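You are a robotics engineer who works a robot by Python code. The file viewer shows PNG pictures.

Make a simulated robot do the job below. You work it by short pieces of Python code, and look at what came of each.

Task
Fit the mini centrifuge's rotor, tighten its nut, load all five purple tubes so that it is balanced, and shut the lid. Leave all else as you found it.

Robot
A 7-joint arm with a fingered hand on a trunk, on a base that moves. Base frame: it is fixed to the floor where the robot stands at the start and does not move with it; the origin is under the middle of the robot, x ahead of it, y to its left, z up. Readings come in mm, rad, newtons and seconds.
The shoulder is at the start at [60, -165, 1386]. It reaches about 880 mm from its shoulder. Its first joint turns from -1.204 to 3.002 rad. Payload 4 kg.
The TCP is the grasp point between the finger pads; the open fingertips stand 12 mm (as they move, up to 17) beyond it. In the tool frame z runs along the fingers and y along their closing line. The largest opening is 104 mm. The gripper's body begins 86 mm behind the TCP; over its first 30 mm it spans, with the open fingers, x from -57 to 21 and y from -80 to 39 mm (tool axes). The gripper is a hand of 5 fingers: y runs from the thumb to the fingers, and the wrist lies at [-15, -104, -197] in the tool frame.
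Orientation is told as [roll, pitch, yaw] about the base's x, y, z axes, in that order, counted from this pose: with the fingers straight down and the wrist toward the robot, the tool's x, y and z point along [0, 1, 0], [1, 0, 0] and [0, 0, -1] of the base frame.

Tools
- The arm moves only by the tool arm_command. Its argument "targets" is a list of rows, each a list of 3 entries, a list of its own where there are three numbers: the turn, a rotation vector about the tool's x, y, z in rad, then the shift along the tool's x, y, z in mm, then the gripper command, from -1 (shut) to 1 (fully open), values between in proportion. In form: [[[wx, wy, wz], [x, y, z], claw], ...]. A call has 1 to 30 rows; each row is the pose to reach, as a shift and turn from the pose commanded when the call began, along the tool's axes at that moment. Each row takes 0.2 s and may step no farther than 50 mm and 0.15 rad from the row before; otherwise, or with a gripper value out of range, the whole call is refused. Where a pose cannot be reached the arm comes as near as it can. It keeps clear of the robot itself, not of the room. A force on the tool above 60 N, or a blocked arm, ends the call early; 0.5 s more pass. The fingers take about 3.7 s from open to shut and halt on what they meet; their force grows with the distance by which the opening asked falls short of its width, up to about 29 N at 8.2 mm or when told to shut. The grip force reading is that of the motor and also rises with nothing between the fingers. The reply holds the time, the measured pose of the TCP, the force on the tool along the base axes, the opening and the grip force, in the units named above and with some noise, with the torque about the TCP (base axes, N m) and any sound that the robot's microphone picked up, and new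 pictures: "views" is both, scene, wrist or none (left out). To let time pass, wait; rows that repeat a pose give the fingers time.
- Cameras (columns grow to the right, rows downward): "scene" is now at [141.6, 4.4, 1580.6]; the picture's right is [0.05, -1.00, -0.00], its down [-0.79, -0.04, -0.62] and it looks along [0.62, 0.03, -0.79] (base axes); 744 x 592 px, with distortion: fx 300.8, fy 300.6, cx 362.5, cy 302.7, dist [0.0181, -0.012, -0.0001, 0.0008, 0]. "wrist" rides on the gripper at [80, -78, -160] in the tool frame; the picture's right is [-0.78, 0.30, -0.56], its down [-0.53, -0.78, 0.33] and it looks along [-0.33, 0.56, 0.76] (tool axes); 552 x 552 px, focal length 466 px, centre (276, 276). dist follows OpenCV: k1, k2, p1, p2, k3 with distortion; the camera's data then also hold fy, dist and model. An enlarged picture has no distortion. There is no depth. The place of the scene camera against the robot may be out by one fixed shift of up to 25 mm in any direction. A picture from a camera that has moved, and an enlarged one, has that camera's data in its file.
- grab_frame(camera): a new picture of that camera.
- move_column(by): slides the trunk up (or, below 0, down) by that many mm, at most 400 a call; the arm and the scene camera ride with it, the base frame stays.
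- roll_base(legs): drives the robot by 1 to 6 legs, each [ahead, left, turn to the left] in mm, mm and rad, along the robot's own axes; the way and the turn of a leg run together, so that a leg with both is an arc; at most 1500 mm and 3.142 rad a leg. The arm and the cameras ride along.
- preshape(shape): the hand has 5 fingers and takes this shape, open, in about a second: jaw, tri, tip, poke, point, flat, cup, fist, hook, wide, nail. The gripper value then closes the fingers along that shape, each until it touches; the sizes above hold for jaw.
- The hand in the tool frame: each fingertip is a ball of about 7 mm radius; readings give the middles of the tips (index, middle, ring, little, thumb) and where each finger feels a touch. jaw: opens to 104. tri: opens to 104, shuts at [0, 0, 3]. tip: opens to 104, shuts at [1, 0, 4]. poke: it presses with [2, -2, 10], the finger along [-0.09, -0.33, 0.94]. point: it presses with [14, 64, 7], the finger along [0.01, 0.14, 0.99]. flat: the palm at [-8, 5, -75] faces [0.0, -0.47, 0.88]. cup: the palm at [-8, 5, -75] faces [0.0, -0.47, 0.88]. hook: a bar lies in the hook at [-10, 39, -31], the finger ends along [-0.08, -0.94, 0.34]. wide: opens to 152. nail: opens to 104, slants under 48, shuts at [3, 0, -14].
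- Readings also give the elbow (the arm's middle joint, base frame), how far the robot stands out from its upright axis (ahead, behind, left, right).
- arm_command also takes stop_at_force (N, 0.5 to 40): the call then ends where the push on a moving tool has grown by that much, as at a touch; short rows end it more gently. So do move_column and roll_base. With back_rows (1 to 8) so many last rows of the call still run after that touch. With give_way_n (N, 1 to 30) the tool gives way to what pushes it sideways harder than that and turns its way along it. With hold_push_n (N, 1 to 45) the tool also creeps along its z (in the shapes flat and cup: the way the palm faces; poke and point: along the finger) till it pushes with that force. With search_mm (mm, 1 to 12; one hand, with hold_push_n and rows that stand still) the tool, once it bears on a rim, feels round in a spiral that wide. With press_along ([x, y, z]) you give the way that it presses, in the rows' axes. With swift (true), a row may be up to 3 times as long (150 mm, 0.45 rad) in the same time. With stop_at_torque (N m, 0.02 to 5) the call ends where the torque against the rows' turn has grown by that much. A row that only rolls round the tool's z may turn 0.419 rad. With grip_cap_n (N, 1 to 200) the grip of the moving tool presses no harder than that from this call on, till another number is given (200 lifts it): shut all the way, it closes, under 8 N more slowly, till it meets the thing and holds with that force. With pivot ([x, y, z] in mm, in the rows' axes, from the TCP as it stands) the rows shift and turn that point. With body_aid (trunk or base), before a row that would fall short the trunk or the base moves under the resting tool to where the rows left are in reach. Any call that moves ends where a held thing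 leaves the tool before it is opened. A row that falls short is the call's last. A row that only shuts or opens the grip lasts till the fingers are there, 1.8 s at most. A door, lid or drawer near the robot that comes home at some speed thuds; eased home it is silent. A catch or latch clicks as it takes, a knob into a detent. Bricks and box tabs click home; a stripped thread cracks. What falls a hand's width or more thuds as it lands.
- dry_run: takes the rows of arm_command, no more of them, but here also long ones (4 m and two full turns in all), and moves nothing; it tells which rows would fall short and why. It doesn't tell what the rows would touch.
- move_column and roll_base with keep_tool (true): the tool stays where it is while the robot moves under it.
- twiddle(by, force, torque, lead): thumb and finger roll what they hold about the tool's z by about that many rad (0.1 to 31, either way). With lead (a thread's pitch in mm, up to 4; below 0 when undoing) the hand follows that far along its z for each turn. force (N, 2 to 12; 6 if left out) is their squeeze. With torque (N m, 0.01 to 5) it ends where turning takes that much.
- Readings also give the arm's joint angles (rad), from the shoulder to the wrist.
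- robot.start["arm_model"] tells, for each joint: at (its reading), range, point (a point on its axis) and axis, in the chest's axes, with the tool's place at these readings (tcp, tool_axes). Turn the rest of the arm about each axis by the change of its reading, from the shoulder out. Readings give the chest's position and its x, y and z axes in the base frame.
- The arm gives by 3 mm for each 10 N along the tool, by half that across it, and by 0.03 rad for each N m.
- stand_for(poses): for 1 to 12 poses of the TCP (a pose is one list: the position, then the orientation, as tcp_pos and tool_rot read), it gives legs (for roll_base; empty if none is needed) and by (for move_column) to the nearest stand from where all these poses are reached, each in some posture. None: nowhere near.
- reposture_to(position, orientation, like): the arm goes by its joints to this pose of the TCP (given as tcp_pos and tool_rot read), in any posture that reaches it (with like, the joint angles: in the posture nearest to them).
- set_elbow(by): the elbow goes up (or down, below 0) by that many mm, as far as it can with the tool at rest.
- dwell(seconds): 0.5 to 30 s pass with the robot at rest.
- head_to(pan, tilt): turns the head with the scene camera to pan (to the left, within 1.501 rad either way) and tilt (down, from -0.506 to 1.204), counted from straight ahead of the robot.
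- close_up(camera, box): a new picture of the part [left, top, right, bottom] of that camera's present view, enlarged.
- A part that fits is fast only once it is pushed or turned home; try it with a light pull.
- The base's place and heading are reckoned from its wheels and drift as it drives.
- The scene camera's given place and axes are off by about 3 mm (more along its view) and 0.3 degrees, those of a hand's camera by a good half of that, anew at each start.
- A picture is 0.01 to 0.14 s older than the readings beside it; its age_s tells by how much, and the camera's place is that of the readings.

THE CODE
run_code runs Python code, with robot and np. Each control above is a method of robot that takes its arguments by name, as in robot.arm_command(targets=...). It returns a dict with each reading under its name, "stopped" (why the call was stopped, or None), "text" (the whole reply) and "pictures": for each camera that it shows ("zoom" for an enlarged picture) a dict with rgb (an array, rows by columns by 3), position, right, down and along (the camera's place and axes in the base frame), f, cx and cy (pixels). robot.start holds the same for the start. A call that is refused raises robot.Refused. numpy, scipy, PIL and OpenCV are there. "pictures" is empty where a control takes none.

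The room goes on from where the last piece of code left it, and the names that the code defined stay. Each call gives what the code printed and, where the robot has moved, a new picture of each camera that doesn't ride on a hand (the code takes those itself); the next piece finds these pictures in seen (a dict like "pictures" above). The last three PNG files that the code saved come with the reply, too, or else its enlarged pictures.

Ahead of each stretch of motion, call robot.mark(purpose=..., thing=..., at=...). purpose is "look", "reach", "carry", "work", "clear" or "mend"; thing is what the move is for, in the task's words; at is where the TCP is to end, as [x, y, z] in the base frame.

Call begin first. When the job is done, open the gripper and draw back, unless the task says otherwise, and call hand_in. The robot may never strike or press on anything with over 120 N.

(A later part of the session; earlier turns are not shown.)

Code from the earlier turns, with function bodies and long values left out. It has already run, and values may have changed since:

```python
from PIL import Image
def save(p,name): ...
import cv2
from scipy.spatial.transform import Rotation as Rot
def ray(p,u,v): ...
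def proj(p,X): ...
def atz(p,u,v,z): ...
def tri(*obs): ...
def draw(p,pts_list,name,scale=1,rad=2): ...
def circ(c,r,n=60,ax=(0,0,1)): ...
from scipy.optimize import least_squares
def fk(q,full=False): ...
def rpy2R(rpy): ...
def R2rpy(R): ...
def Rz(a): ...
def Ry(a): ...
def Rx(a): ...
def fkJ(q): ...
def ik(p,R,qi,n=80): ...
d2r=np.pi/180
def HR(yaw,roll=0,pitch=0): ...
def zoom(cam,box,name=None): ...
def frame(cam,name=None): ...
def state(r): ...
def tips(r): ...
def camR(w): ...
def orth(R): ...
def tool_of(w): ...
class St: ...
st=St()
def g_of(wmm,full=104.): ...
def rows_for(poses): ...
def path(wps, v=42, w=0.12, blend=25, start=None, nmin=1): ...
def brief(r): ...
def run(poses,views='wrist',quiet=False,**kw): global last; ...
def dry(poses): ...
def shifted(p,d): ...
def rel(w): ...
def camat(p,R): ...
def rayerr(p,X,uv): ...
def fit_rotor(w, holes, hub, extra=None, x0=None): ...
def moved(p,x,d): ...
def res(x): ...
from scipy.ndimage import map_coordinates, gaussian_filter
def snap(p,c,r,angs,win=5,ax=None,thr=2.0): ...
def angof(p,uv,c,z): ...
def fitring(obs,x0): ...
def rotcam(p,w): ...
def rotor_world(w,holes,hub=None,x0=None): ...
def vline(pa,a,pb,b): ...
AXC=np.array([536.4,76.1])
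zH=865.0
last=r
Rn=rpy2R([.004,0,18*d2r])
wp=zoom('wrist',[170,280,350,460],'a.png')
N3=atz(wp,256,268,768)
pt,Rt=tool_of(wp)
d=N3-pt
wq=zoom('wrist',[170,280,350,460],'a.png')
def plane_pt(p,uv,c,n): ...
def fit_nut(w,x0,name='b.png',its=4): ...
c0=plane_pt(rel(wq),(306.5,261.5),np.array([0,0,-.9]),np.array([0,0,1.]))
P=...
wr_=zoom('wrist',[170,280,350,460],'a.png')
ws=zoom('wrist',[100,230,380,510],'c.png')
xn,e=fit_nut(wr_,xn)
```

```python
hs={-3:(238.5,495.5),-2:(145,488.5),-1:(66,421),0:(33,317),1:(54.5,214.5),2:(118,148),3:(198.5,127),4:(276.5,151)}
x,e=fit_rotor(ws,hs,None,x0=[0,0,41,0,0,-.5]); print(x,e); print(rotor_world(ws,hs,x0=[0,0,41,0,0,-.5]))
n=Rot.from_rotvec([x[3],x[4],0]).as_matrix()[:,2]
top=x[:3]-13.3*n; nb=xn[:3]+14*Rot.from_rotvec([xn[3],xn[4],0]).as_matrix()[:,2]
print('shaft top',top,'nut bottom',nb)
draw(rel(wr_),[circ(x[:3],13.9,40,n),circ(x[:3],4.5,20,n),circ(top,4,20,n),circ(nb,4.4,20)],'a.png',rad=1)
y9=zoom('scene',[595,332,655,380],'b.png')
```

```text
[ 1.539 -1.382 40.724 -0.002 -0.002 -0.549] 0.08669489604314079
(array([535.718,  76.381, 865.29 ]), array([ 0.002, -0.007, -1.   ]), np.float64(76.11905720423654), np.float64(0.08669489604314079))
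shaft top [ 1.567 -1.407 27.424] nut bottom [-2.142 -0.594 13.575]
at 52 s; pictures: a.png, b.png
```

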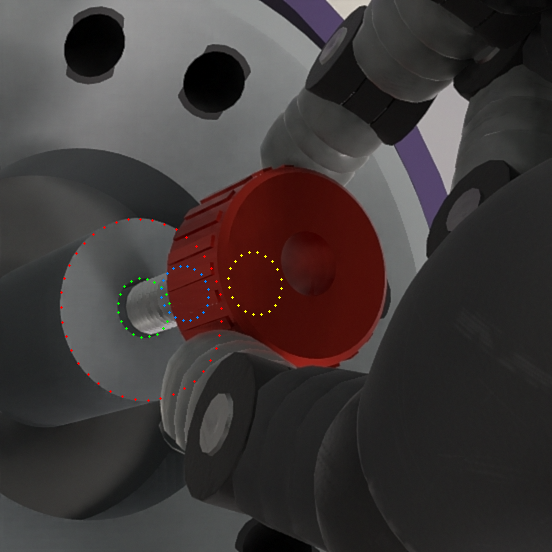

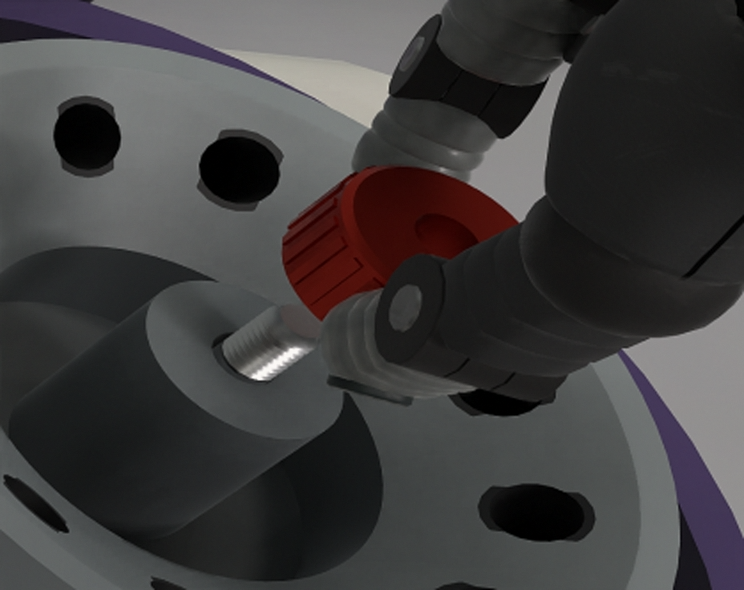

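```python
def auto_holes(w,x,ks,name=None):
    wr=rel(w); g=gaussian_filter(wr['rgb'].astype(float).mean(2),.7); out={}
    R=Rot.from_rotvec([x[3],x[4],0]).as_matrix()@Rz(x[5])
    for k in ks:
        a=k*np.pi/6; er=R@[np.cos(a),np.sin(a),0]; et=R@[-np.sin(a),np.cos(a),0]; ez=R[:,2]
        c=x[:3]+45.05*er+6.95*ez; es=.819*er-.574*ez
        ok=True
        for it in range(3):
            gg=np.arange(-9,9.01,.2); A,B=np.meshgrid(gg,gg); uv=proj(wr,c+np.outer(A.ravel(),es)+np.outer(B.ravel(),et))
            im=map_coordinates(g,[uv[:,1],uv[:,0]],order=1,mode='nearest').reshape(A.shape); rr=np.hypot(A,B)
            bg=np.median(im[(rr>7.5)&(rr<9)]); m=(im<.72*bg)&(rr<8.8)
            if m.sum()<50: ok=False;break
            c=c+es*A[m].mean()+et*B[m].mean()
        area=m.sum()*.04
        if ok and 95<area<135 and rr[m].max()<7.6: out[k]=tuple(proj(wr,c)[0])
    return out
def rotor_pred(w):
    pt,Rt=tool_of(w); Rr=Rt.T@np.array([[np.cos(HAZ),np.sin(HAZ),0],[np.sin(HAZ),-np.cos(HAZ),0],[0,0,-1]]).T
    n=Rr[:,2]; return np.r_[Rt.T@(np.r_[AXC,zH]-pt),-n[1],n[0],np.arctan2(Rr[1,0],Rr[0,0])]
HAZ=76.1*d2r
ah=auto_holes(ws,rotor_pred(ws),range(12)); print({k:np.round(v,1).tolist() for k,v in ah.items()}); print(fit_rotor(ws,ah,None,x0=list(rotor_pred(ws))))
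r=run(path([(st.p+st.R@[3.6,-.8,6],None,None),(st.p+st.R@[3.6,-.8,12],None,None)],v=5,blend=3))
wt=zoom('wrist',[170,280,350,460]); wu=zoom('wrist',[100,220,390,510]); print(st.p,tool_of(wt)[0],R2rpy(tool_of(wt)[1]))
xn,e=fit_nut(wt,xn,'a.png'); print(xn,e)
ah=auto_holes(wu,rotor_pred(wu),range(12)); x,e=fit_rotor(wu,ah,None,x0=list(rotor_pred(wu))); print(list(ah),x,e)
n=Rot.from_rotvec([x[3],x[4],0]).as_matrix()[:,2]
top=x[:3]-13.3*n; nb=xn[:3]+14*Rot.from_rotvec([xn[3],xn[4],0]).as_matrix()[:,2]
print('shaft top',top,'nut bottom',nb)
```

```text
{0: [32.9, 316.5], 1: [54.8, 214.7], 2: [117.9, 147.9], 3: [198.3, 127.5], 4: [275.3, 151.2], 9: [238.7, 496.4], 10: [145.0, 487.6], 11: [66.4, 420.2]}
(array([ 1.547, -1.305, 40.838,  0.007, -0.   , -0.548]), np.float64(0.018582144263908616))
time: 52.8 | tcp_pos: [537.0, 77.3, 892.2] | tool_rot: [-0.001, -0.006, -0.789] | wrist_force: [0.6, 0.3, -0.7] | moment: [0.0, -0.01, 0.0] | gripper_width: 21.4 | gripper_force: 3.7 | fingertips: [[0.0, 18.2, 3.8], [-7.5, -3.0, -54.9], [-25.1, -5.1, -62.0], [-36.8, -5.4, -68.4], [-0.3, -19.3, 2.6]] | touch: [[-1.6, 13.0, 4.5], -, -, -, [-2.4, -13.2, 3.1]] | joint angles: [0.857, 1.627, -1.243, 1.894, 0.834, -0.82, 1.164] | joints allow a turn about the tool's z of: [2.269, -0.349]
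[539.48   79.611 890.   ] [535.87   78.406 892.625] [-0.001 -0.003 -0.791]
[-1.972 -0.46  -0.412  0.01  -0.015] 0.03692670238993134
[0, 1, 2, 3, 9, 10, 11] [-1.278  0.241 27.847  0.005  0.002 -0.55 ] 0.023424583821562695
shaft top [-1.307  0.314 14.547] nut bottom [-2.179 -0.603 13.586]
at 53 s; pictures: scene, a.png
```

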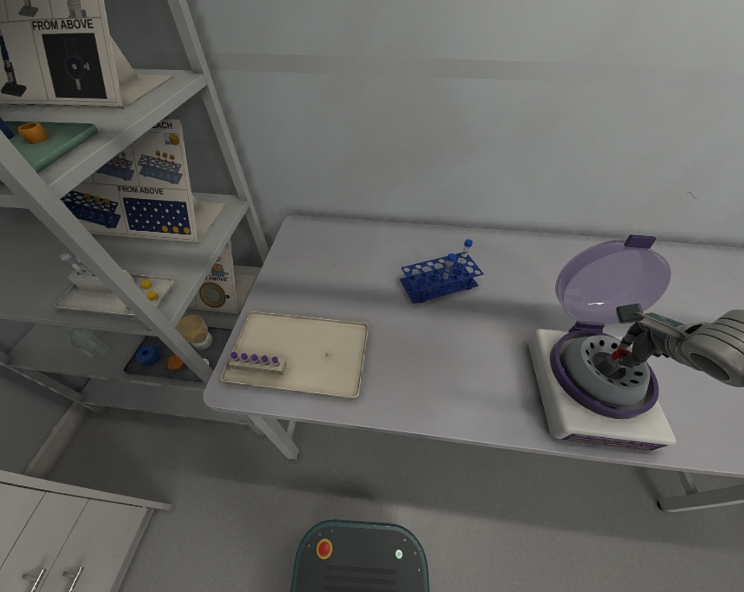

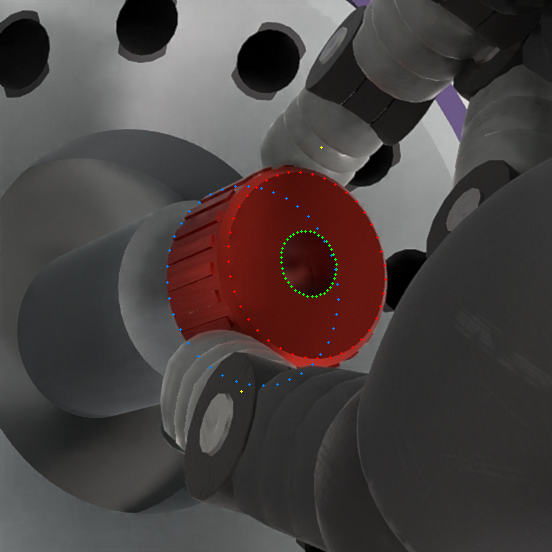

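```python
def nutcheck(name='a.png',guess=None):
    global xn
    wt=zoom('wrist',[170,280,350,460]); wu=zoom('wrist',[100,220,390,510],'b.png'); print('cmd',st.p,'cam',tool_of(wt)[0],R2rpy(tool_of(wt)[1]))
    xn,e=fit_nut(wt,xn if guess is None else guess,name); print('nut',xn,e)
    ah=auto_holes(wu,rotor_pred(wu),range(12)); x,e=fit_rotor(wu,ah,None,x0=list(rotor_pred(wu))); print(list(ah),x,e)
    nb=xn[:3]+14*Rot.from_rotvec([xn[3],xn[4],0]).as_matrix()[:,2]
    print('hub top - nut bottom',x[:3]-nb)
p0=st.p.copy(); R_0=st.R.copy()
r=run([(p0+R_0@[.7,.9,z],R_0,-1) for z in (0.3,1,2,3,4,5,6,7,8,9)],stop_at_force=3)
st.R=R_0
nutcheck()
```

```text
time: 55.1 | tcp_pos: [539.7, 78.6, 885.4] | tool_rot: [0.001, -0.008, -0.786] | wrist_force: [0.1, 0.5, 1.3] | moment: [0.0, -0.01, 0.01] | gripper_width: 18.9 | gripper_force: 3.1 | fingertips: [[-0.1, 17.1, 3.8], [-7.5, -3.0, -54.9], [-25.1, -5.1, -62.0], [-36.8, -5.4, -68.4], [0.0, -17.7, 3.5]] | touch: [[-1.9, 12.6, 4.4], -, -, -, [-2.3, -12.0, 2.8]] | joint angles: [0.846, 1.613, -1.248, 1.881, 0.813, -0.81, 1.18] | joints allow a turn about the tool's z of: [2.443, -0.349]
cmd [540.611  79.47  881.   ] cam [540.088  77.298 885.196] [ 0.    -0.005 -0.789]
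nut [ 2.304 -4.612 -9.169  0.086 -0.128] 0.15538369160472776
[0, 1, 2, 3, 9, 10, 11] [-2.961 -0.828 20.572  0.008  0.001 -0.548] 0.023166460450667364
hub top - nut bottom [-3.486  4.988 15.907]
at 55 s; pictures: scene, b.png, a.png
```

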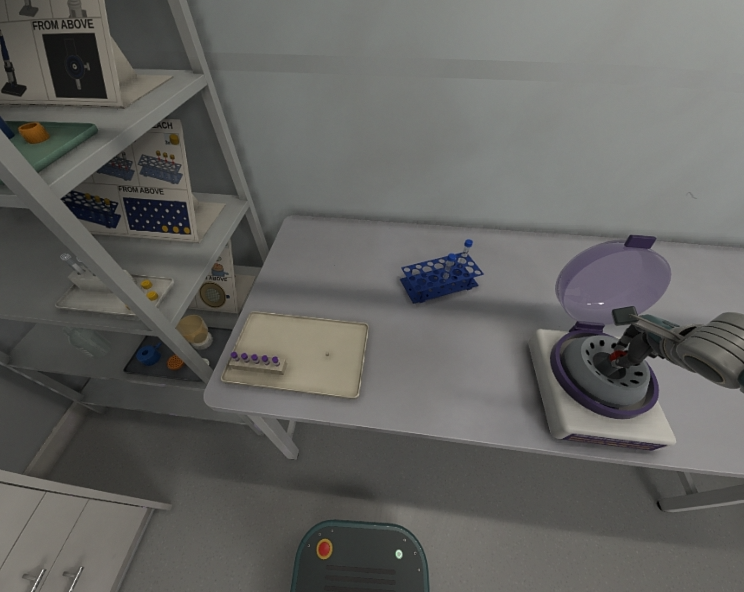

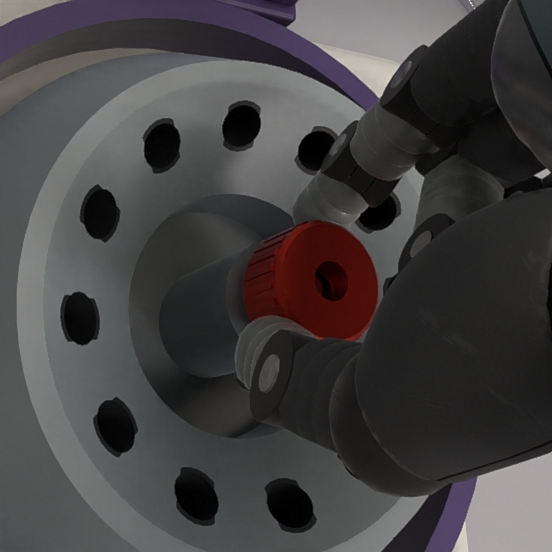

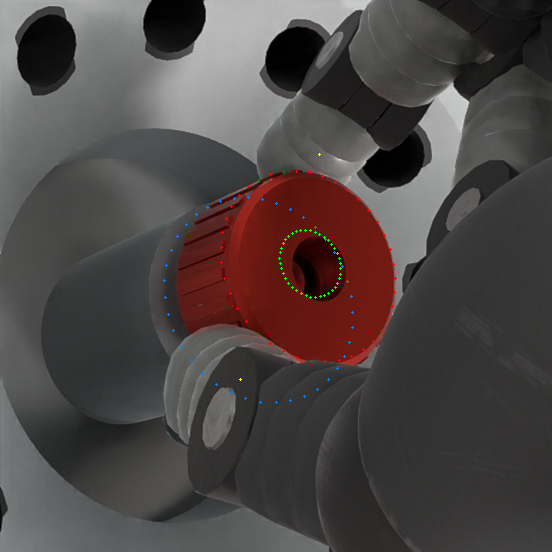

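```python
wt=zoom('wrist',[170,280,350,460])
for z in (-2,-1,0): print(plane_pt(rel(wt),(318.5,268),np.array([0,0,z]),np.array([0,0,1.])))
nutcheck(guess=[-3.1,-.7,-1,0.01,0])
y9=zoom('scene',[590,332,650,380],'c.png')
```

```text
[-2.814 -1.095 -2.   ]
[-3.338 -0.607 -1.   ]
[-3.862 -0.118  0.   ]
cmd [540.611  79.47  881.   ] cam [540.088  77.298 885.196] [ 0.    -0.005 -0.789]
nut [-3.578 -0.461 -0.671  0.006 -0.003] 0.05256553328992197
[0, 1, 2, 3, 9, 10, 11] [-2.963 -0.828 20.574  0.008  0.001 -0.548] 0.023853761546418023
hub top - nut bottom [ 0.662 -0.288  7.246]
at 55 s; pictures: b.png, a.png, c.png
```

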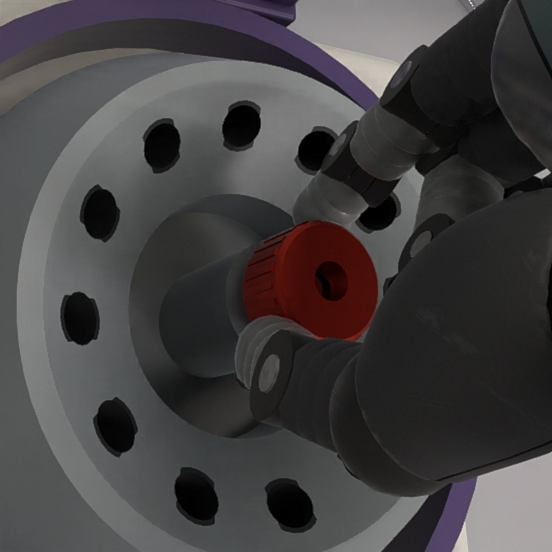

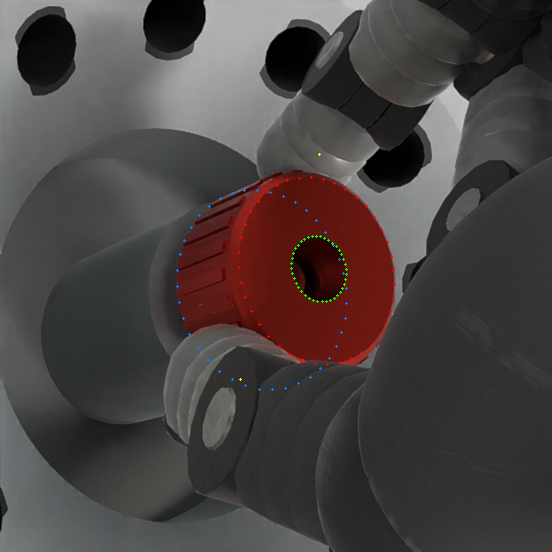

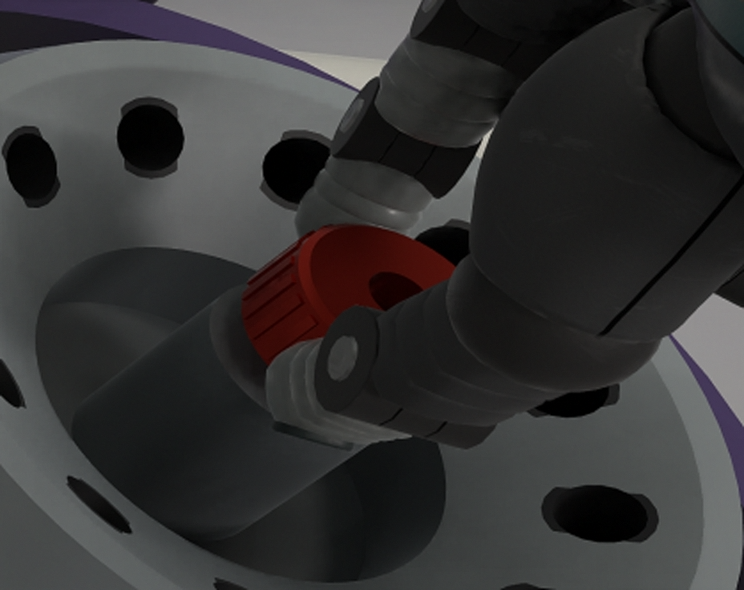

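```python
robot.mark(purpose='work',thing='rotor nut',at=[536,76,878])
p0=st.p.copy()
r=run([(p0+R_0@[-1.4,-.1,.4],R_0,-1),(p0+R_0@[-2.8,-.2,.8],R_0,-1)],grip_cap_n=200) if False else run([(p0+R_0@[-1.4,-.1,.4],R_0,-1),(p0+R_0@[-2.8,-.2,.8],R_0,-1)])
r=robot.twiddle(by=6.28,lead=1.5,force=6); brief(r); last=r
nutcheck(guess=[-1,-.5,-1,0.01,0])
y9=zoom('scene',[590,332,650,380],'c.png')
```

```text
time: 56.0 | tcp_pos: [538.3, 78.9, 883.6] | tool_rot: [0.001, -0.001, -0.784] | wrist_force: [2.5, 2.2, 2.1] | moment: [0.04, 0.02, 0.01] | gripper_width: 22.0 | gripper_force: 8.1 | fingertips: [[0.3, 17.1, 4.0], [-7.8, -3.8, -57.9], [-24.9, -3.8, -65.5], [-37.0, -4.8, -69.8], [0.6, -17.0, 3.2]] | touch: [[-1.0, 12.6, 3.8], -, -, -, [-1.2, -12.1, 3.1]] | joint angles: [0.845, 1.616, -1.248, 1.876, 0.831, -0.803, 1.162] | joints allow a turn about the tool's z of: [2.443, -0.349]
time: 74.5 | tcp_pos: [536.9, 77.0, 882.4] | tool_rot: [-0.003, 0.002, -0.785] | wrist_force: [0.2, 0.5, 0.8] | moment: [0.01, -0.01, 0.01] | gripper_width: 28.9 | gripper_force: 0.1 | fingertips: [[7.6, 20.6, 3.8], [-7.7, -3.0, -50.9], [-24.5, -6.2, -58.0], [-37.4, -5.8, -64.2], [-4.8, -20.5, 2.4]] | joint angles: [0.843, 1.614, -1.25, 1.874, 0.824, -0.803, 1.168] | fingers rolled: 6.266 | strokes: 9
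cmd [538.49   77.631 880.2  ] cam [535.283  75.748 881.793] [-0.003  0.002 -0.789]
nut [-0.305 -1.002 -2.547 -0.11  -0.008] 0.14620575357048127
[0, 1, 2, 3, 9, 10, 11] [ 0.215 -0.133 17.329 -0.001  0.004 -0.547] 0.022321972660434584
hub top - nut bottom [ 0.632 -0.663  5.961]
at 75 s; pictures: scene, b.png, a.png, c.png
```

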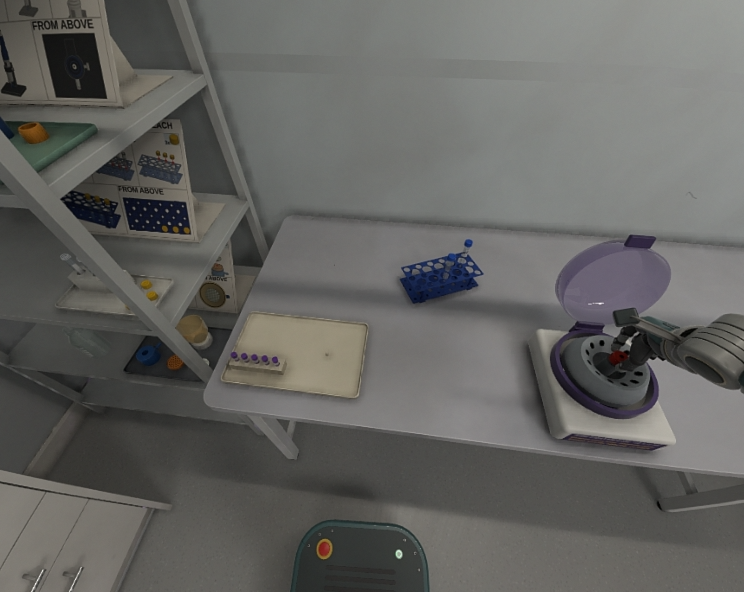

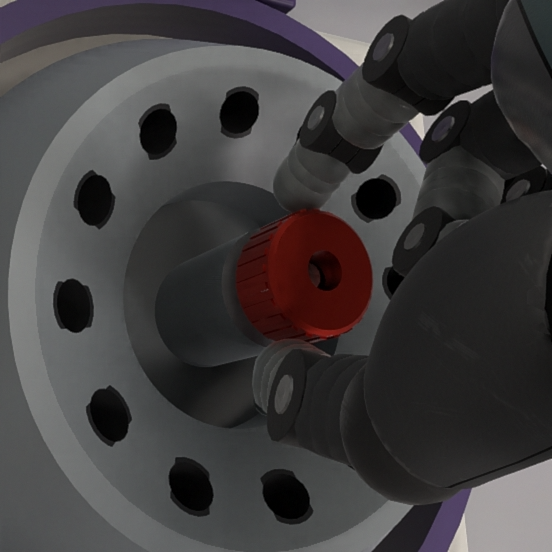

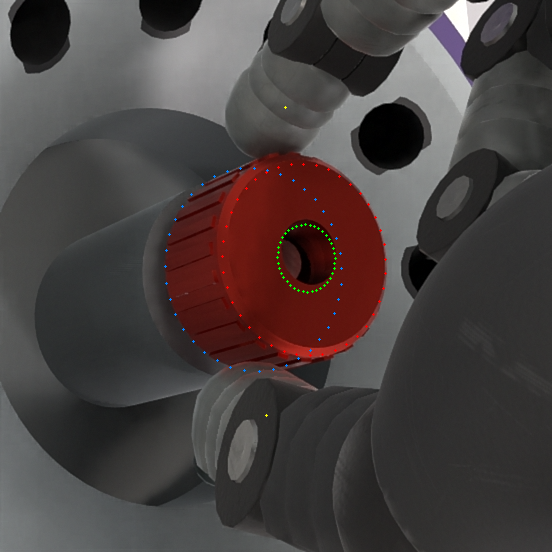

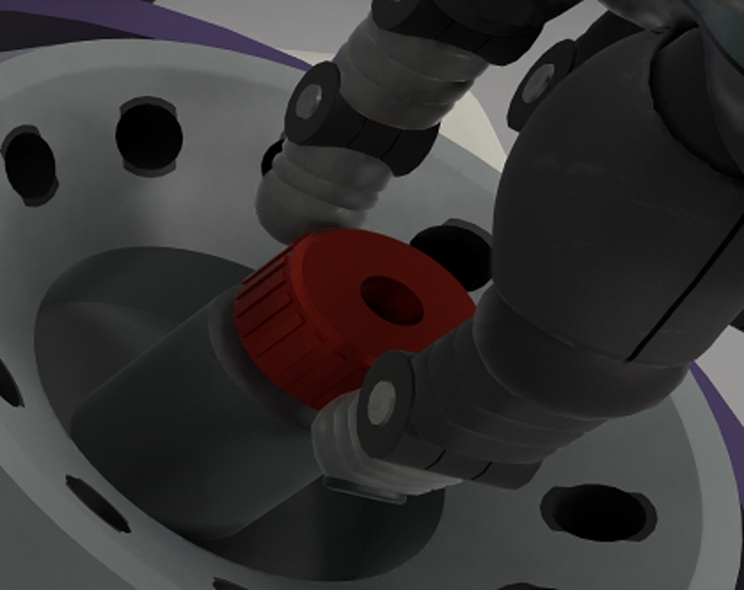

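```python
def nut_height(name='a.png'):
    wt=zoom('wrist',[170,280,350,460]); wu=zoom('wrist',[100,220,390,510])
    ah=auto_holes(wu,rotor_pred(wu),range(12)); x,e=fit_rotor(wu,ah,None,x0=list(rotor_pred(wu)))
    R=Rot.from_rotvec([x[3],x[4],0]).as_matrix(); wr=rel(wt)
    im=wt['rgb'].astype(float); red=((im[...,0]>1.8*im[...,1]+3)).astype(np.uint8)
    red=cv2.morphologyEx(red,cv2.MORPH_OPEN,np.ones((3,3)))
    ys,xs=np.nonzero(red); best=[]
    hs=np.arange(12,26,.05); 
    right=[proj(wr,circ(x[:3]-R[:,2]*(h-1.1),13.7,120,R[:,2]))[:,0].max() for h in hs]
    left=[proj(wr,circ(x[:3]-R[:,2]*(h-14),14.1,120,R[:,2]))[:,0].min() for h in hs]
    h1=np.interp(xs.max()+.5,right,hs);h2=np.interp(xs.min()-.5,left,hs); h=(h1+h2)/2
    draw(wr,[circ(x[:3]-R[:,2]*h,12.55,40,R[:,2]),circ(x[:3]-R[:,2]*h,4.41,20,R[:,2]),circ(x[:3],13.9,40,R[:,2])],name,rad=1)
    print('rotor in tool',x,'nut top over hub',h1,h2,'rotor az',rotor_world(wu,ah,x0=list(x)))
nut_height()
```

```text
rotor in tool [ 0.216 -0.136 17.329 -0.001  0.004 -0.547] nut top over hub 20.019570039316328 20.680917287854157 rotor az (array([535.273,  75.984, 864.463]), array([-0.001,  0.001, -1.   ]), np.float64(76.13487288746948), np.float64(0.023755479165642794))
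at 75 s; pictures: a.png
```

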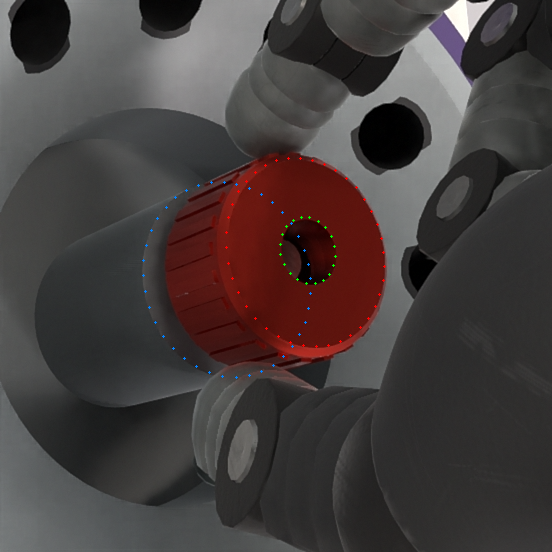

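```python
r=robot.twiddle(by=19,lead=1.25,force=7); brief(r); last=r
nut_height()
y9=zoom('scene',[590,332,650,380],'c.png')
```

```text
time: 136.1 | tcp_pos: [536.2, 75.7, 879.0] | tool_rot: [-0.004, 0.003, -0.788] | wrist_force: [0.2, 0.5, -0.8] | mean force: [-0.19, 1.23, -0.12] | moment: [-0.02, 0.02, -0.02] | gripper_width: 27.7 | gripper_force: 0.0 | fingertips: [[7.6, 20.6, 3.8], [-7.7, -3.0, -50.9], [-24.5, -5.9, -58.8], [-37.1, -6.8, -65.3], [-8.3, -20.0, 3.9]] | joint angles: [0.836, 1.611, -1.255, 1.871, 0.813, -0.798, 1.176] | fingers rolled: 18.989 | strokes: 30
rotor in tool [ 0.61   0.257 13.56  -0.001  0.004 -0.547] nut top over hub 16.594488845775974 17.315112465041835 rotor az (array([535.556,  77.837, 864.471]), array([-0.002,  0.003, -1.   ]), np.float64(76.09890390759556), np.float64(0.01495548028630234))
at 136 s; pictures: scene, a.png, c.png
```

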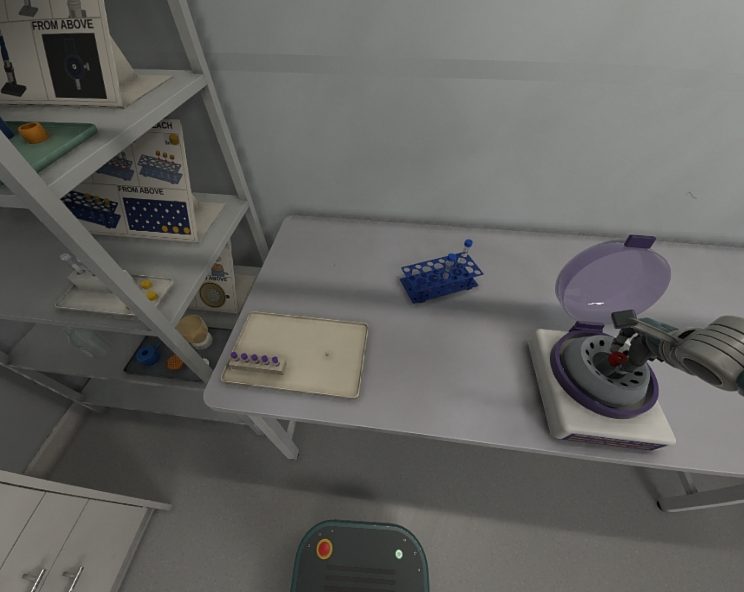

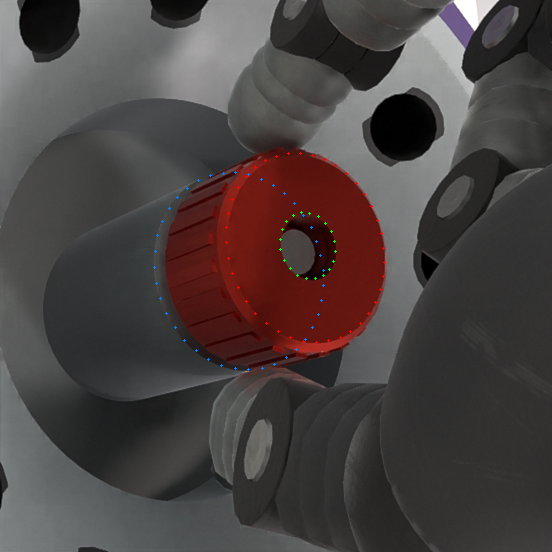

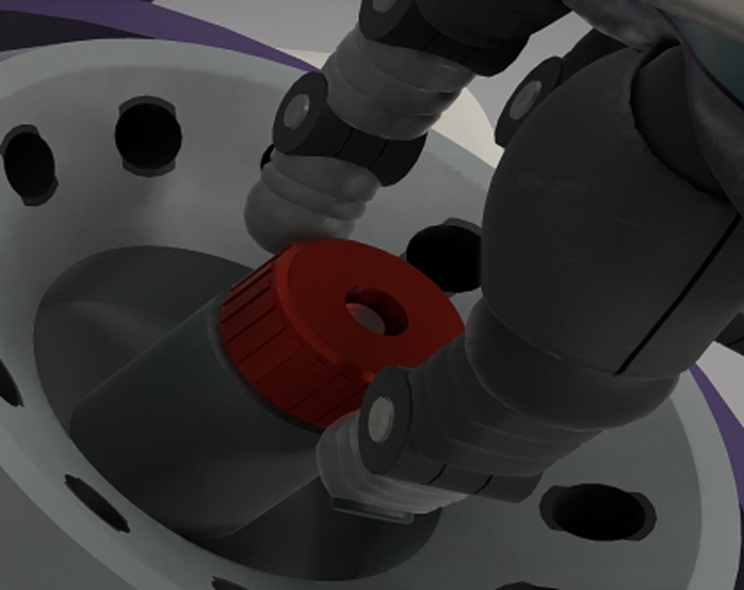

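```python
r=robot.twiddle(by=22,lead=1.15,force=8,torque=0.35); print(r['text']); last=r
nut_height()
y9=zoom('scene',[590,332,650,380],'c.png')
```

```text
time: 199.0
tcp_pos: [533.7, 70.2, 877.5]
tool_rot: [-0.005, -0.003, -2.42]
wrist_force: [-0.3, -0.3, 1.1]
mean force: [-0.13, -0.1, -0.11]
moment: [-0.06, -0.01, 0.01]
gripper_width: 48.8
gripper_force: 0.1
shape: tip
fingertips: [[-0.1, 30.8, 4.3], [-8.3, -3.7, -47.9], [-25.1, -6.7, -56.0], [-36.5, -9.0, -62.4], [-0.7, -32.2, 2.2]]
joint angles: [0.962, 1.161, -1.133, 1.508, 0.925, -1.932, 2.409]
elbow: [285.0, 162.4, 1126.1]
trunk travel left (down, up): [-700.0, 210.0]
robot x, y, heading: [228.1, 666.3, -0.279]
stands out: [556.0, 240.0, 240.0, 542.0]
chest position: [229.8, 660.7, 1205.6]
chest axes: [[0.9627, -0.2705, -0.0021], [0.2705, 0.9627, 0.0039], [0.0009, -0.0043, 1.0]]
head pan, tilt: [0.051, 0.906]
fingers rolled: 4.817
strokes: 9
stopped: the twist at the wrist rose to the torque asked for
rotor in tool [-1.112 -6.945 11.457  0.002  0.002 -2.184] nut top over hub 15.848435068348676 16.35526317359958 rotor az (array([537.475,  77.237, 865.376]), array([-0.001,  0.002, -1.   ]), np.float64(76.29970831195743), np.float64(0.008408192680090647))
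at 199 s; pictures: scene, a.png, c.png
```

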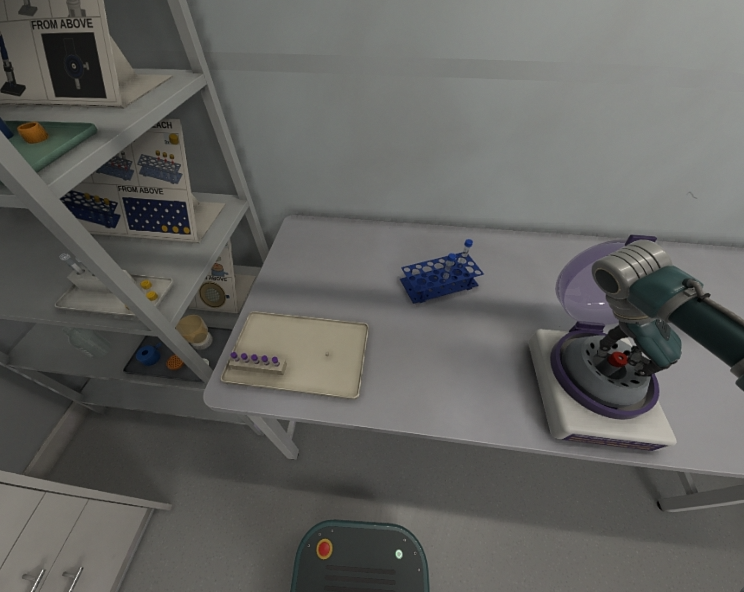

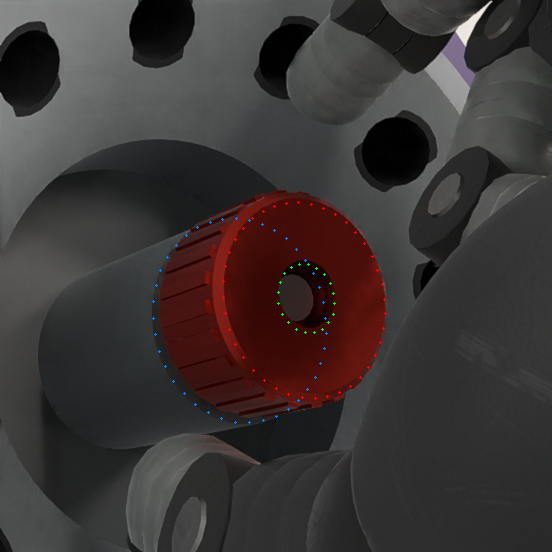

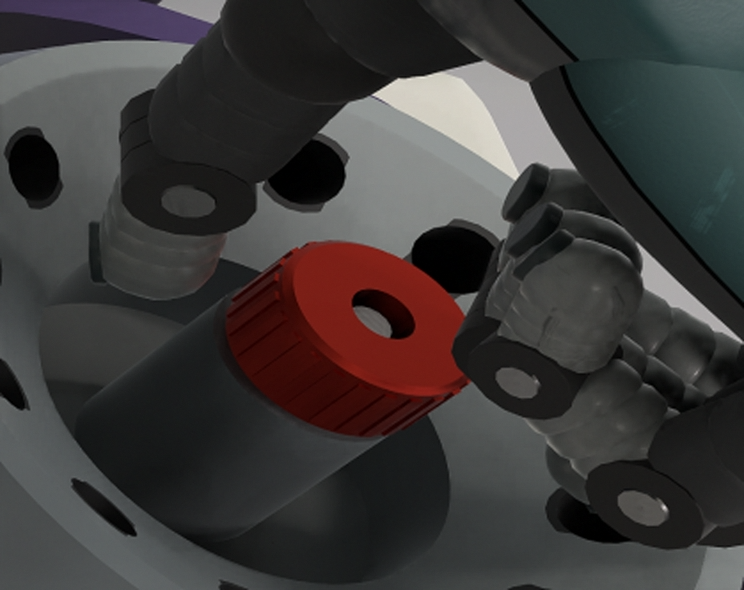

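```python
def bright(p,name,g=.6):
    Image.fromarray((255*(p['rgb']/255.)**g).astype(np.uint8)).save(name)
n1=zoom('wrist',[212,335,304,427]); bright(n1,'a.png')
n2=zoom('scene',[602,346,634,372]); bright(n2,'b.png')
n3=zoom('scene',[540,215,720,358],'c.png')
```

```text
at 199 s; pictures: a.png, b.png, c.png
```

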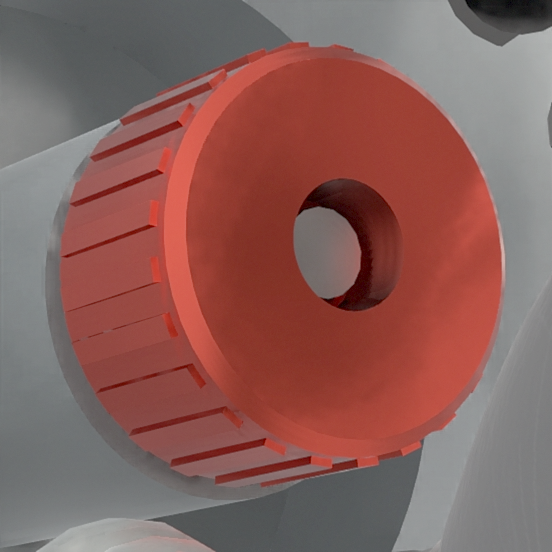

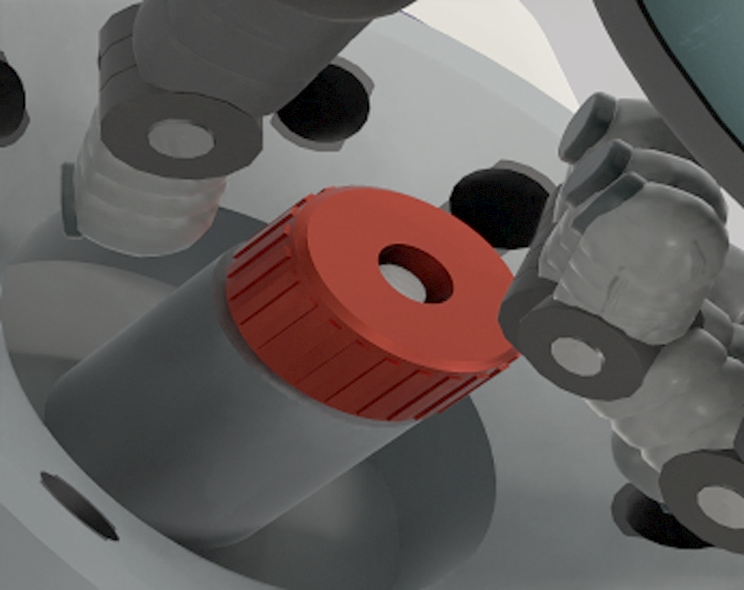

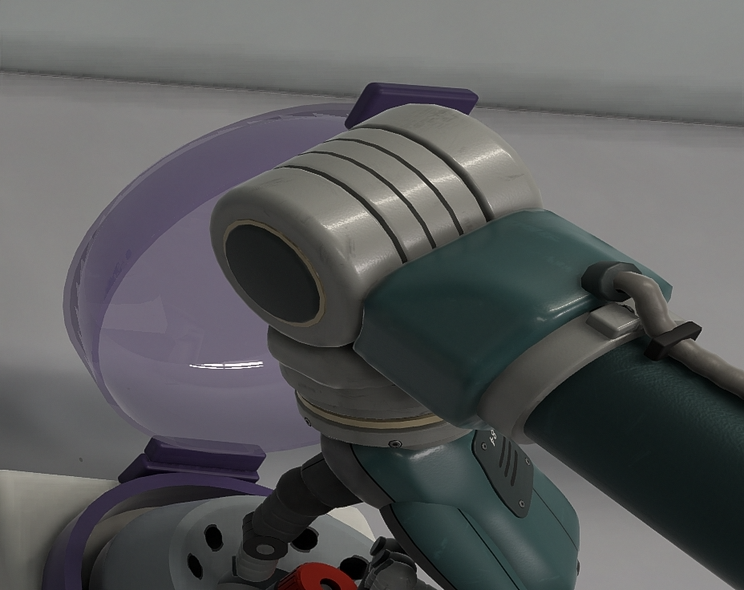

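```python
def rib_phase(w,wu):
    ah=auto_holes(wu,rotor_pred(wu),range(12)); x,e=fit_rotor(wu,ah,None,x0=list(rotor_pred(wu)))
    R=Rot.from_rotvec([x[3],x[4],0]).as_matrix()@Rz(x[5]); a=np.radians(np.arange(0,360,.25)); hh=np.arange(17,-3,-.0625)
    A,H=np.meshgrid(a,hh); P=x[:3]+np.stack([14*np.cos(A),14*np.sin(A),-H],-1).reshape(-1,3)@R.T
    uv=proj(rel(w),P).reshape(*A.shape,2).astype(np.float32)
    return (255*(cv2.remap(w['rgb'],uv[...,0],uv[...,1],cv2.INTER_LINEAR)/255.)**.6).astype(np.uint8),x
u0,x=rib_phase(zoom('wrist',[200,320,320,440]),zoom('wrist',[100,220,390,510]))
w=frame('wrist'); pt,Rt=tool_of(w); st.p=pt.copy(); st.R=orth(Rt+state(last)[1]); st.g=g_of(49)
hub=pt+Rt@x[:3]
r=run(path([(hub+[0,0,14],HR(-125),None),(hub+[0,0,14],HR(-80),g_of(38))],w=.14))
u1,x=rib_phase(zoom('wrist',[200,305,320,425]),zoom('wrist',[100,220,390,510],'a.png')); print(x)
```

```text
time: 201.5 | tcp_pos: [538.6, 75.2, 878.5] | tool_rot: [-0.005, -0.001, -1.394] | wrist_force: [-0.6, 0.2, 0.3] | moment: [-0.01, 0.01, -0.02] | gripper_width: 39.0 | gripper_force: 0.0 | fingertips: [[-0.1, 26.7, 3.3], [-8.1, -2.7, -47.5], [-25.1, -6.7, -56.0], [-35.8, -8.6, -62.1], [-0.9, -27.2, 3.7]] | joint angles: [0.857, 1.452, -1.187, 1.866, 0.721, -1.33, 1.723] | joints allow a turn about the tool's z of: [1.745, -1.047]
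[-0.404 -1.38  14.605  0.002  0.005 -1.158]
at 201 s; pictures: scene, a.png
```

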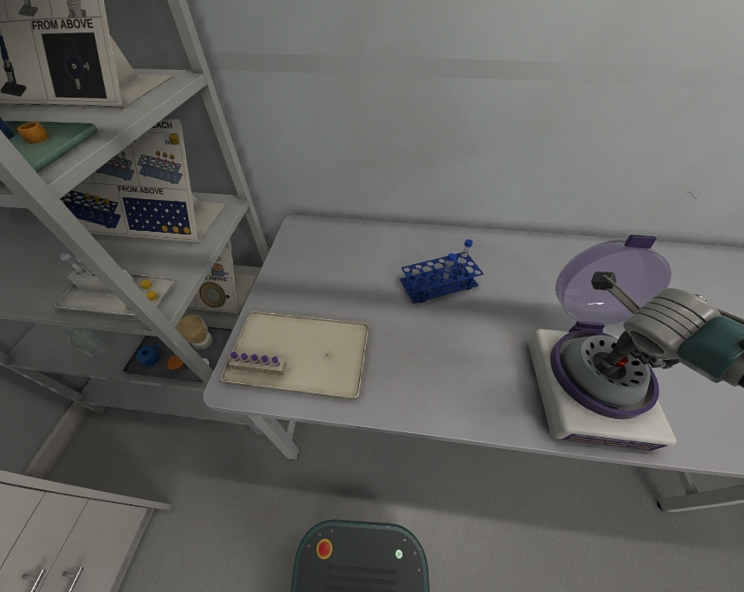

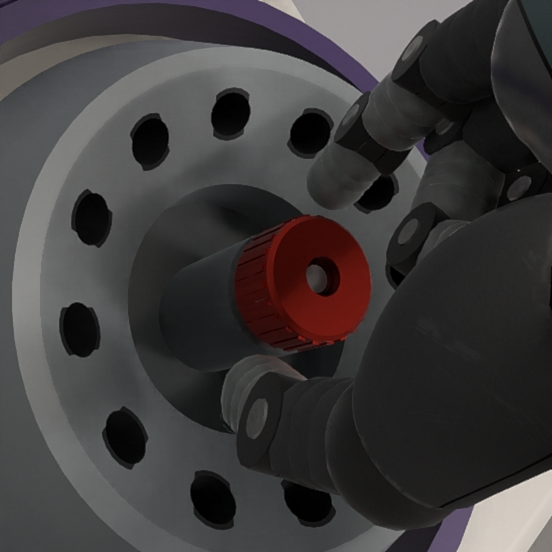

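```python
p0=st.p+st.R@[-.4,-1,1]
r=run([(p0,st.R,st.g),(p0,st.R,-1),(p0,st.R,-1)],grip_cap_n=200)
u2,x=rib_phase(zoom('wrist',[200,305,320,425]),zoom('wrist',[100,220,390,510])); print(x)
r=run([(p0,HR(-80-2*i),-1) for i in range(1,13)],stop_at_torque=0.35)
u3,x=rib_phase(zoom('wrist',[200,305,320,425]),zoom('wrist',[100,220,390,510],'a.png')); print(x)
Image.fromarray(np.vstack([np.roll(u,360,1)[:,:900] for u in (u1,u2,u3)])).save('b.png')
```

```text
time: 203.5 | tcp_pos: [537.0, 75.2, 878.3] | tool_rot: [-0.004, -0.003, -1.392] | wrist_force: [1.2, -1.9, 0.9] | mean force: [0.65, -1.66, 0.1] | moment: [-0.02, -0.01, 0.07] | gripper_width: 19.1 | gripper_force: 29.2 | fingertips: [[0.0, 17.2, 4.0], [-7.6, -2.4, -55.2], [-23.6, -7.5, -63.2], [-35.8, -8.2, -67.3], [-1.3, -16.7, 2.4]] | touch: [[-1.6, 13.2, 3.8], -, -, -, [0.2, -11.7, 2.4]] | joint angles: [0.853, 1.454, -1.189, 1.871, 0.717, -1.328, 1.73] | joints allow a turn about the tool's z of: [1.745, -1.047]
[ 0.14  -0.531 13.243  0.003  0.003 -1.157]
STOPPED stopped in row 12: the held thing left the tool; the commanded pose is now the measured one
time: 207.6 | tcp_pos: [538.2, 68.0, 877.9] | tool_rot: [0.011, -0.009, -1.804] | wrist_force: [3.5, -11.0, -2.4] | moment: [-0.04, -0.01, 0.03] | gripper_width: 6.6 | gripper_force: 28.7 | fingertips: [[2.1, 5.6, 3.5], [-9.1, -2.4, -58.8], [-25.0, -3.5, -65.9], [-36.3, -4.9, -69.0], [11.2, 8.7, -6.3]] | touch: [[2.2, 5.9, 0.8], -, -, -, -] | joint angles: [0.941, 1.333, -1.215, 1.763, 0.77, -1.607, 2.019] | joints allow a turn about the tool's z of: [1.396, -1.396] | stopped in row 12: the held thing left the tool; the commanded pose is now the measured one
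[-4.102 -9.774 13.605  0.008 -0.013 -1.567]
at 208 s; pictures: scene, a.png, b.png
```

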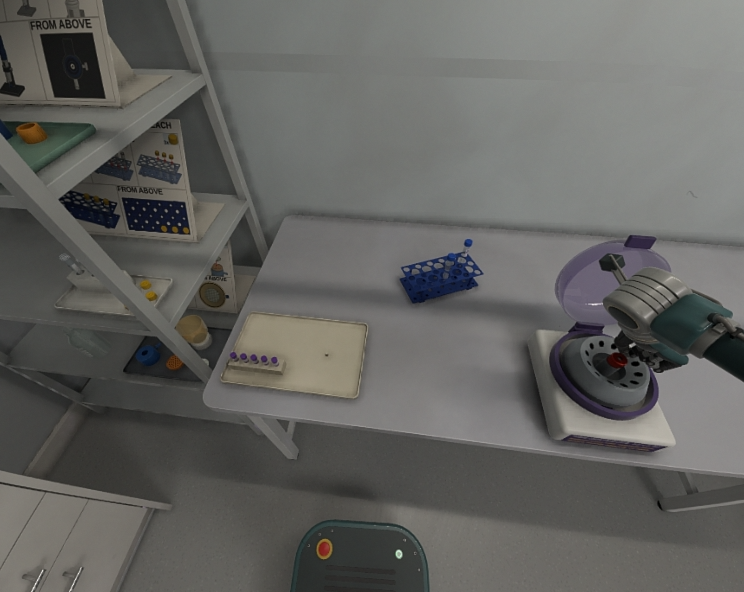

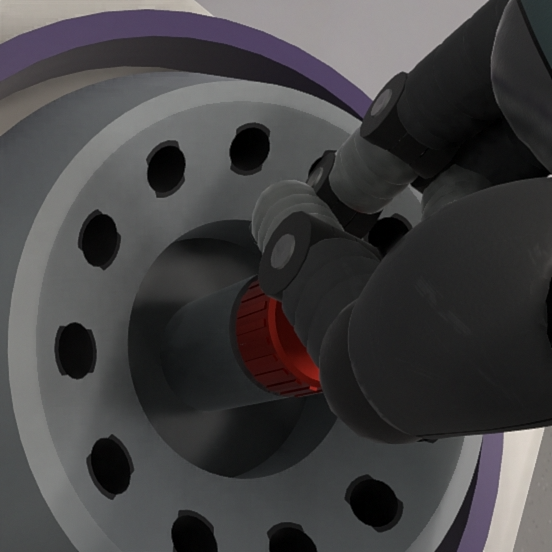

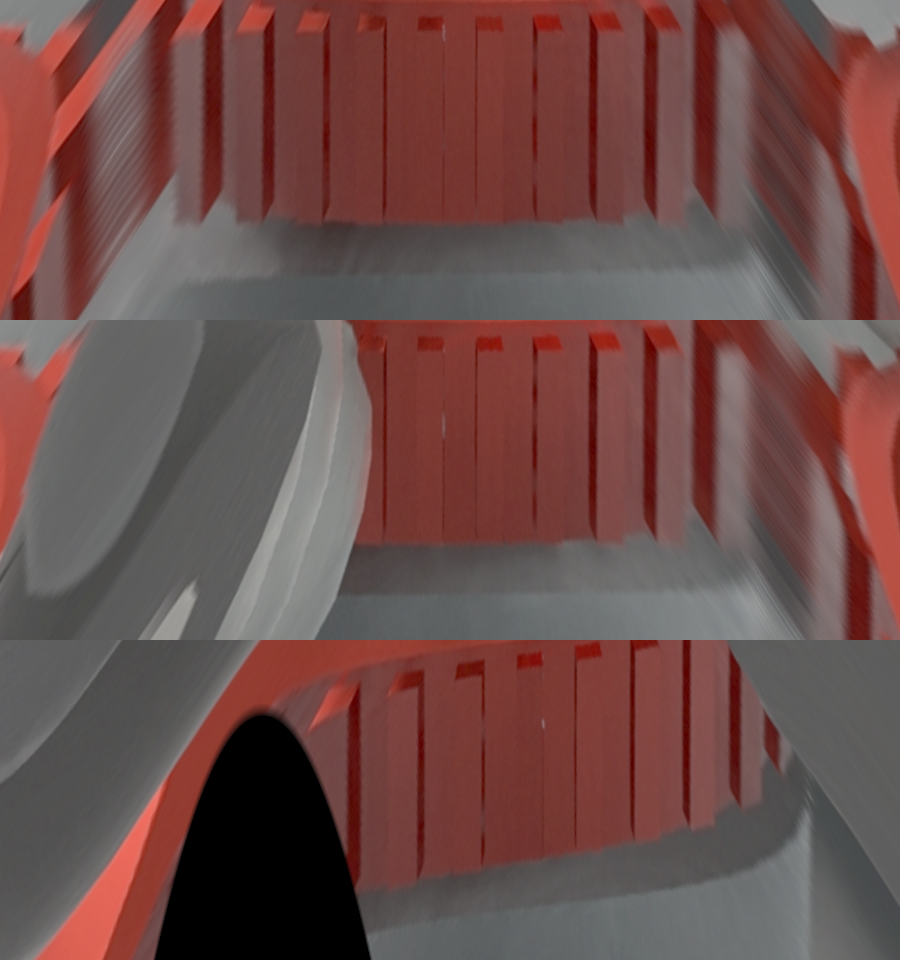

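```python
robot.mark(purpose='mend',thing='rotor nut',at=[537,76,900])
p0=st.p.copy(); R_0=st.R.copy()
r=run([(p0+[0,0,2],R_0,g_of(10)),(p0+[0,0,7],R_0,g_of(17)),(p0+[0,1,13],R_0,g_of(24)),(p0+[0,3,18],HR(-98),g_of(31)),(p0+[-1,6,21],HR(-91),g_of(38)),(p0+[-1,8,22],HR(-84),g_of(40)),(p0+[-1,8,22],HR(-80),g_of(40))])
n4=zoom('wrist',[190,315,300,425]); bright(n4,'a.png'); n5=zoom('wrist',[90,220,380,510])
u4,x=rib_phase(n4,n5); print(x,rotor_world(n5,auto_holes(n5,x,range(12)),x0=list(x)))
Image.fromarray(np.vstack([np.roll(u,360,1)[:,:1000] for u in (u0,u1,u4)])).save('b.png')
```

```text
time: 210.6 | tcp_pos: [536.6, 77.5, 899.8] | tool_rot: [0.001, 0.002, -1.388] | wrist_force: [0.3, 0.0, 1.2] | moment: [-0.02, -0.04, -0.01] | gripper_width: 17.8 | gripper_force: 0.1 | fingertips: [[-1.8, 29.1, 7.1], [-9.4, -3.4, -46.9], [-25.1, -7.4, -55.9], [-36.0, -7.9, -62.1], [-0.6, -28.3, 3.4]] | joint angles: [0.92, 1.48, -1.204, 1.902, 0.757, -1.36, 1.7] | joints allow a turn about the tool's z of: [1.745, -1.047]
[ 0.653 -2.733 35.132 -0.002  0.001 -1.163] (array([536.048,  81.718, 864.542]), array([ 0.   ,  0.001, -1.   ]), np.float64(77.04030535330551), np.float64(0.027152100275899194))
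at 212 s; pictures: scene, a.png, b.png
```

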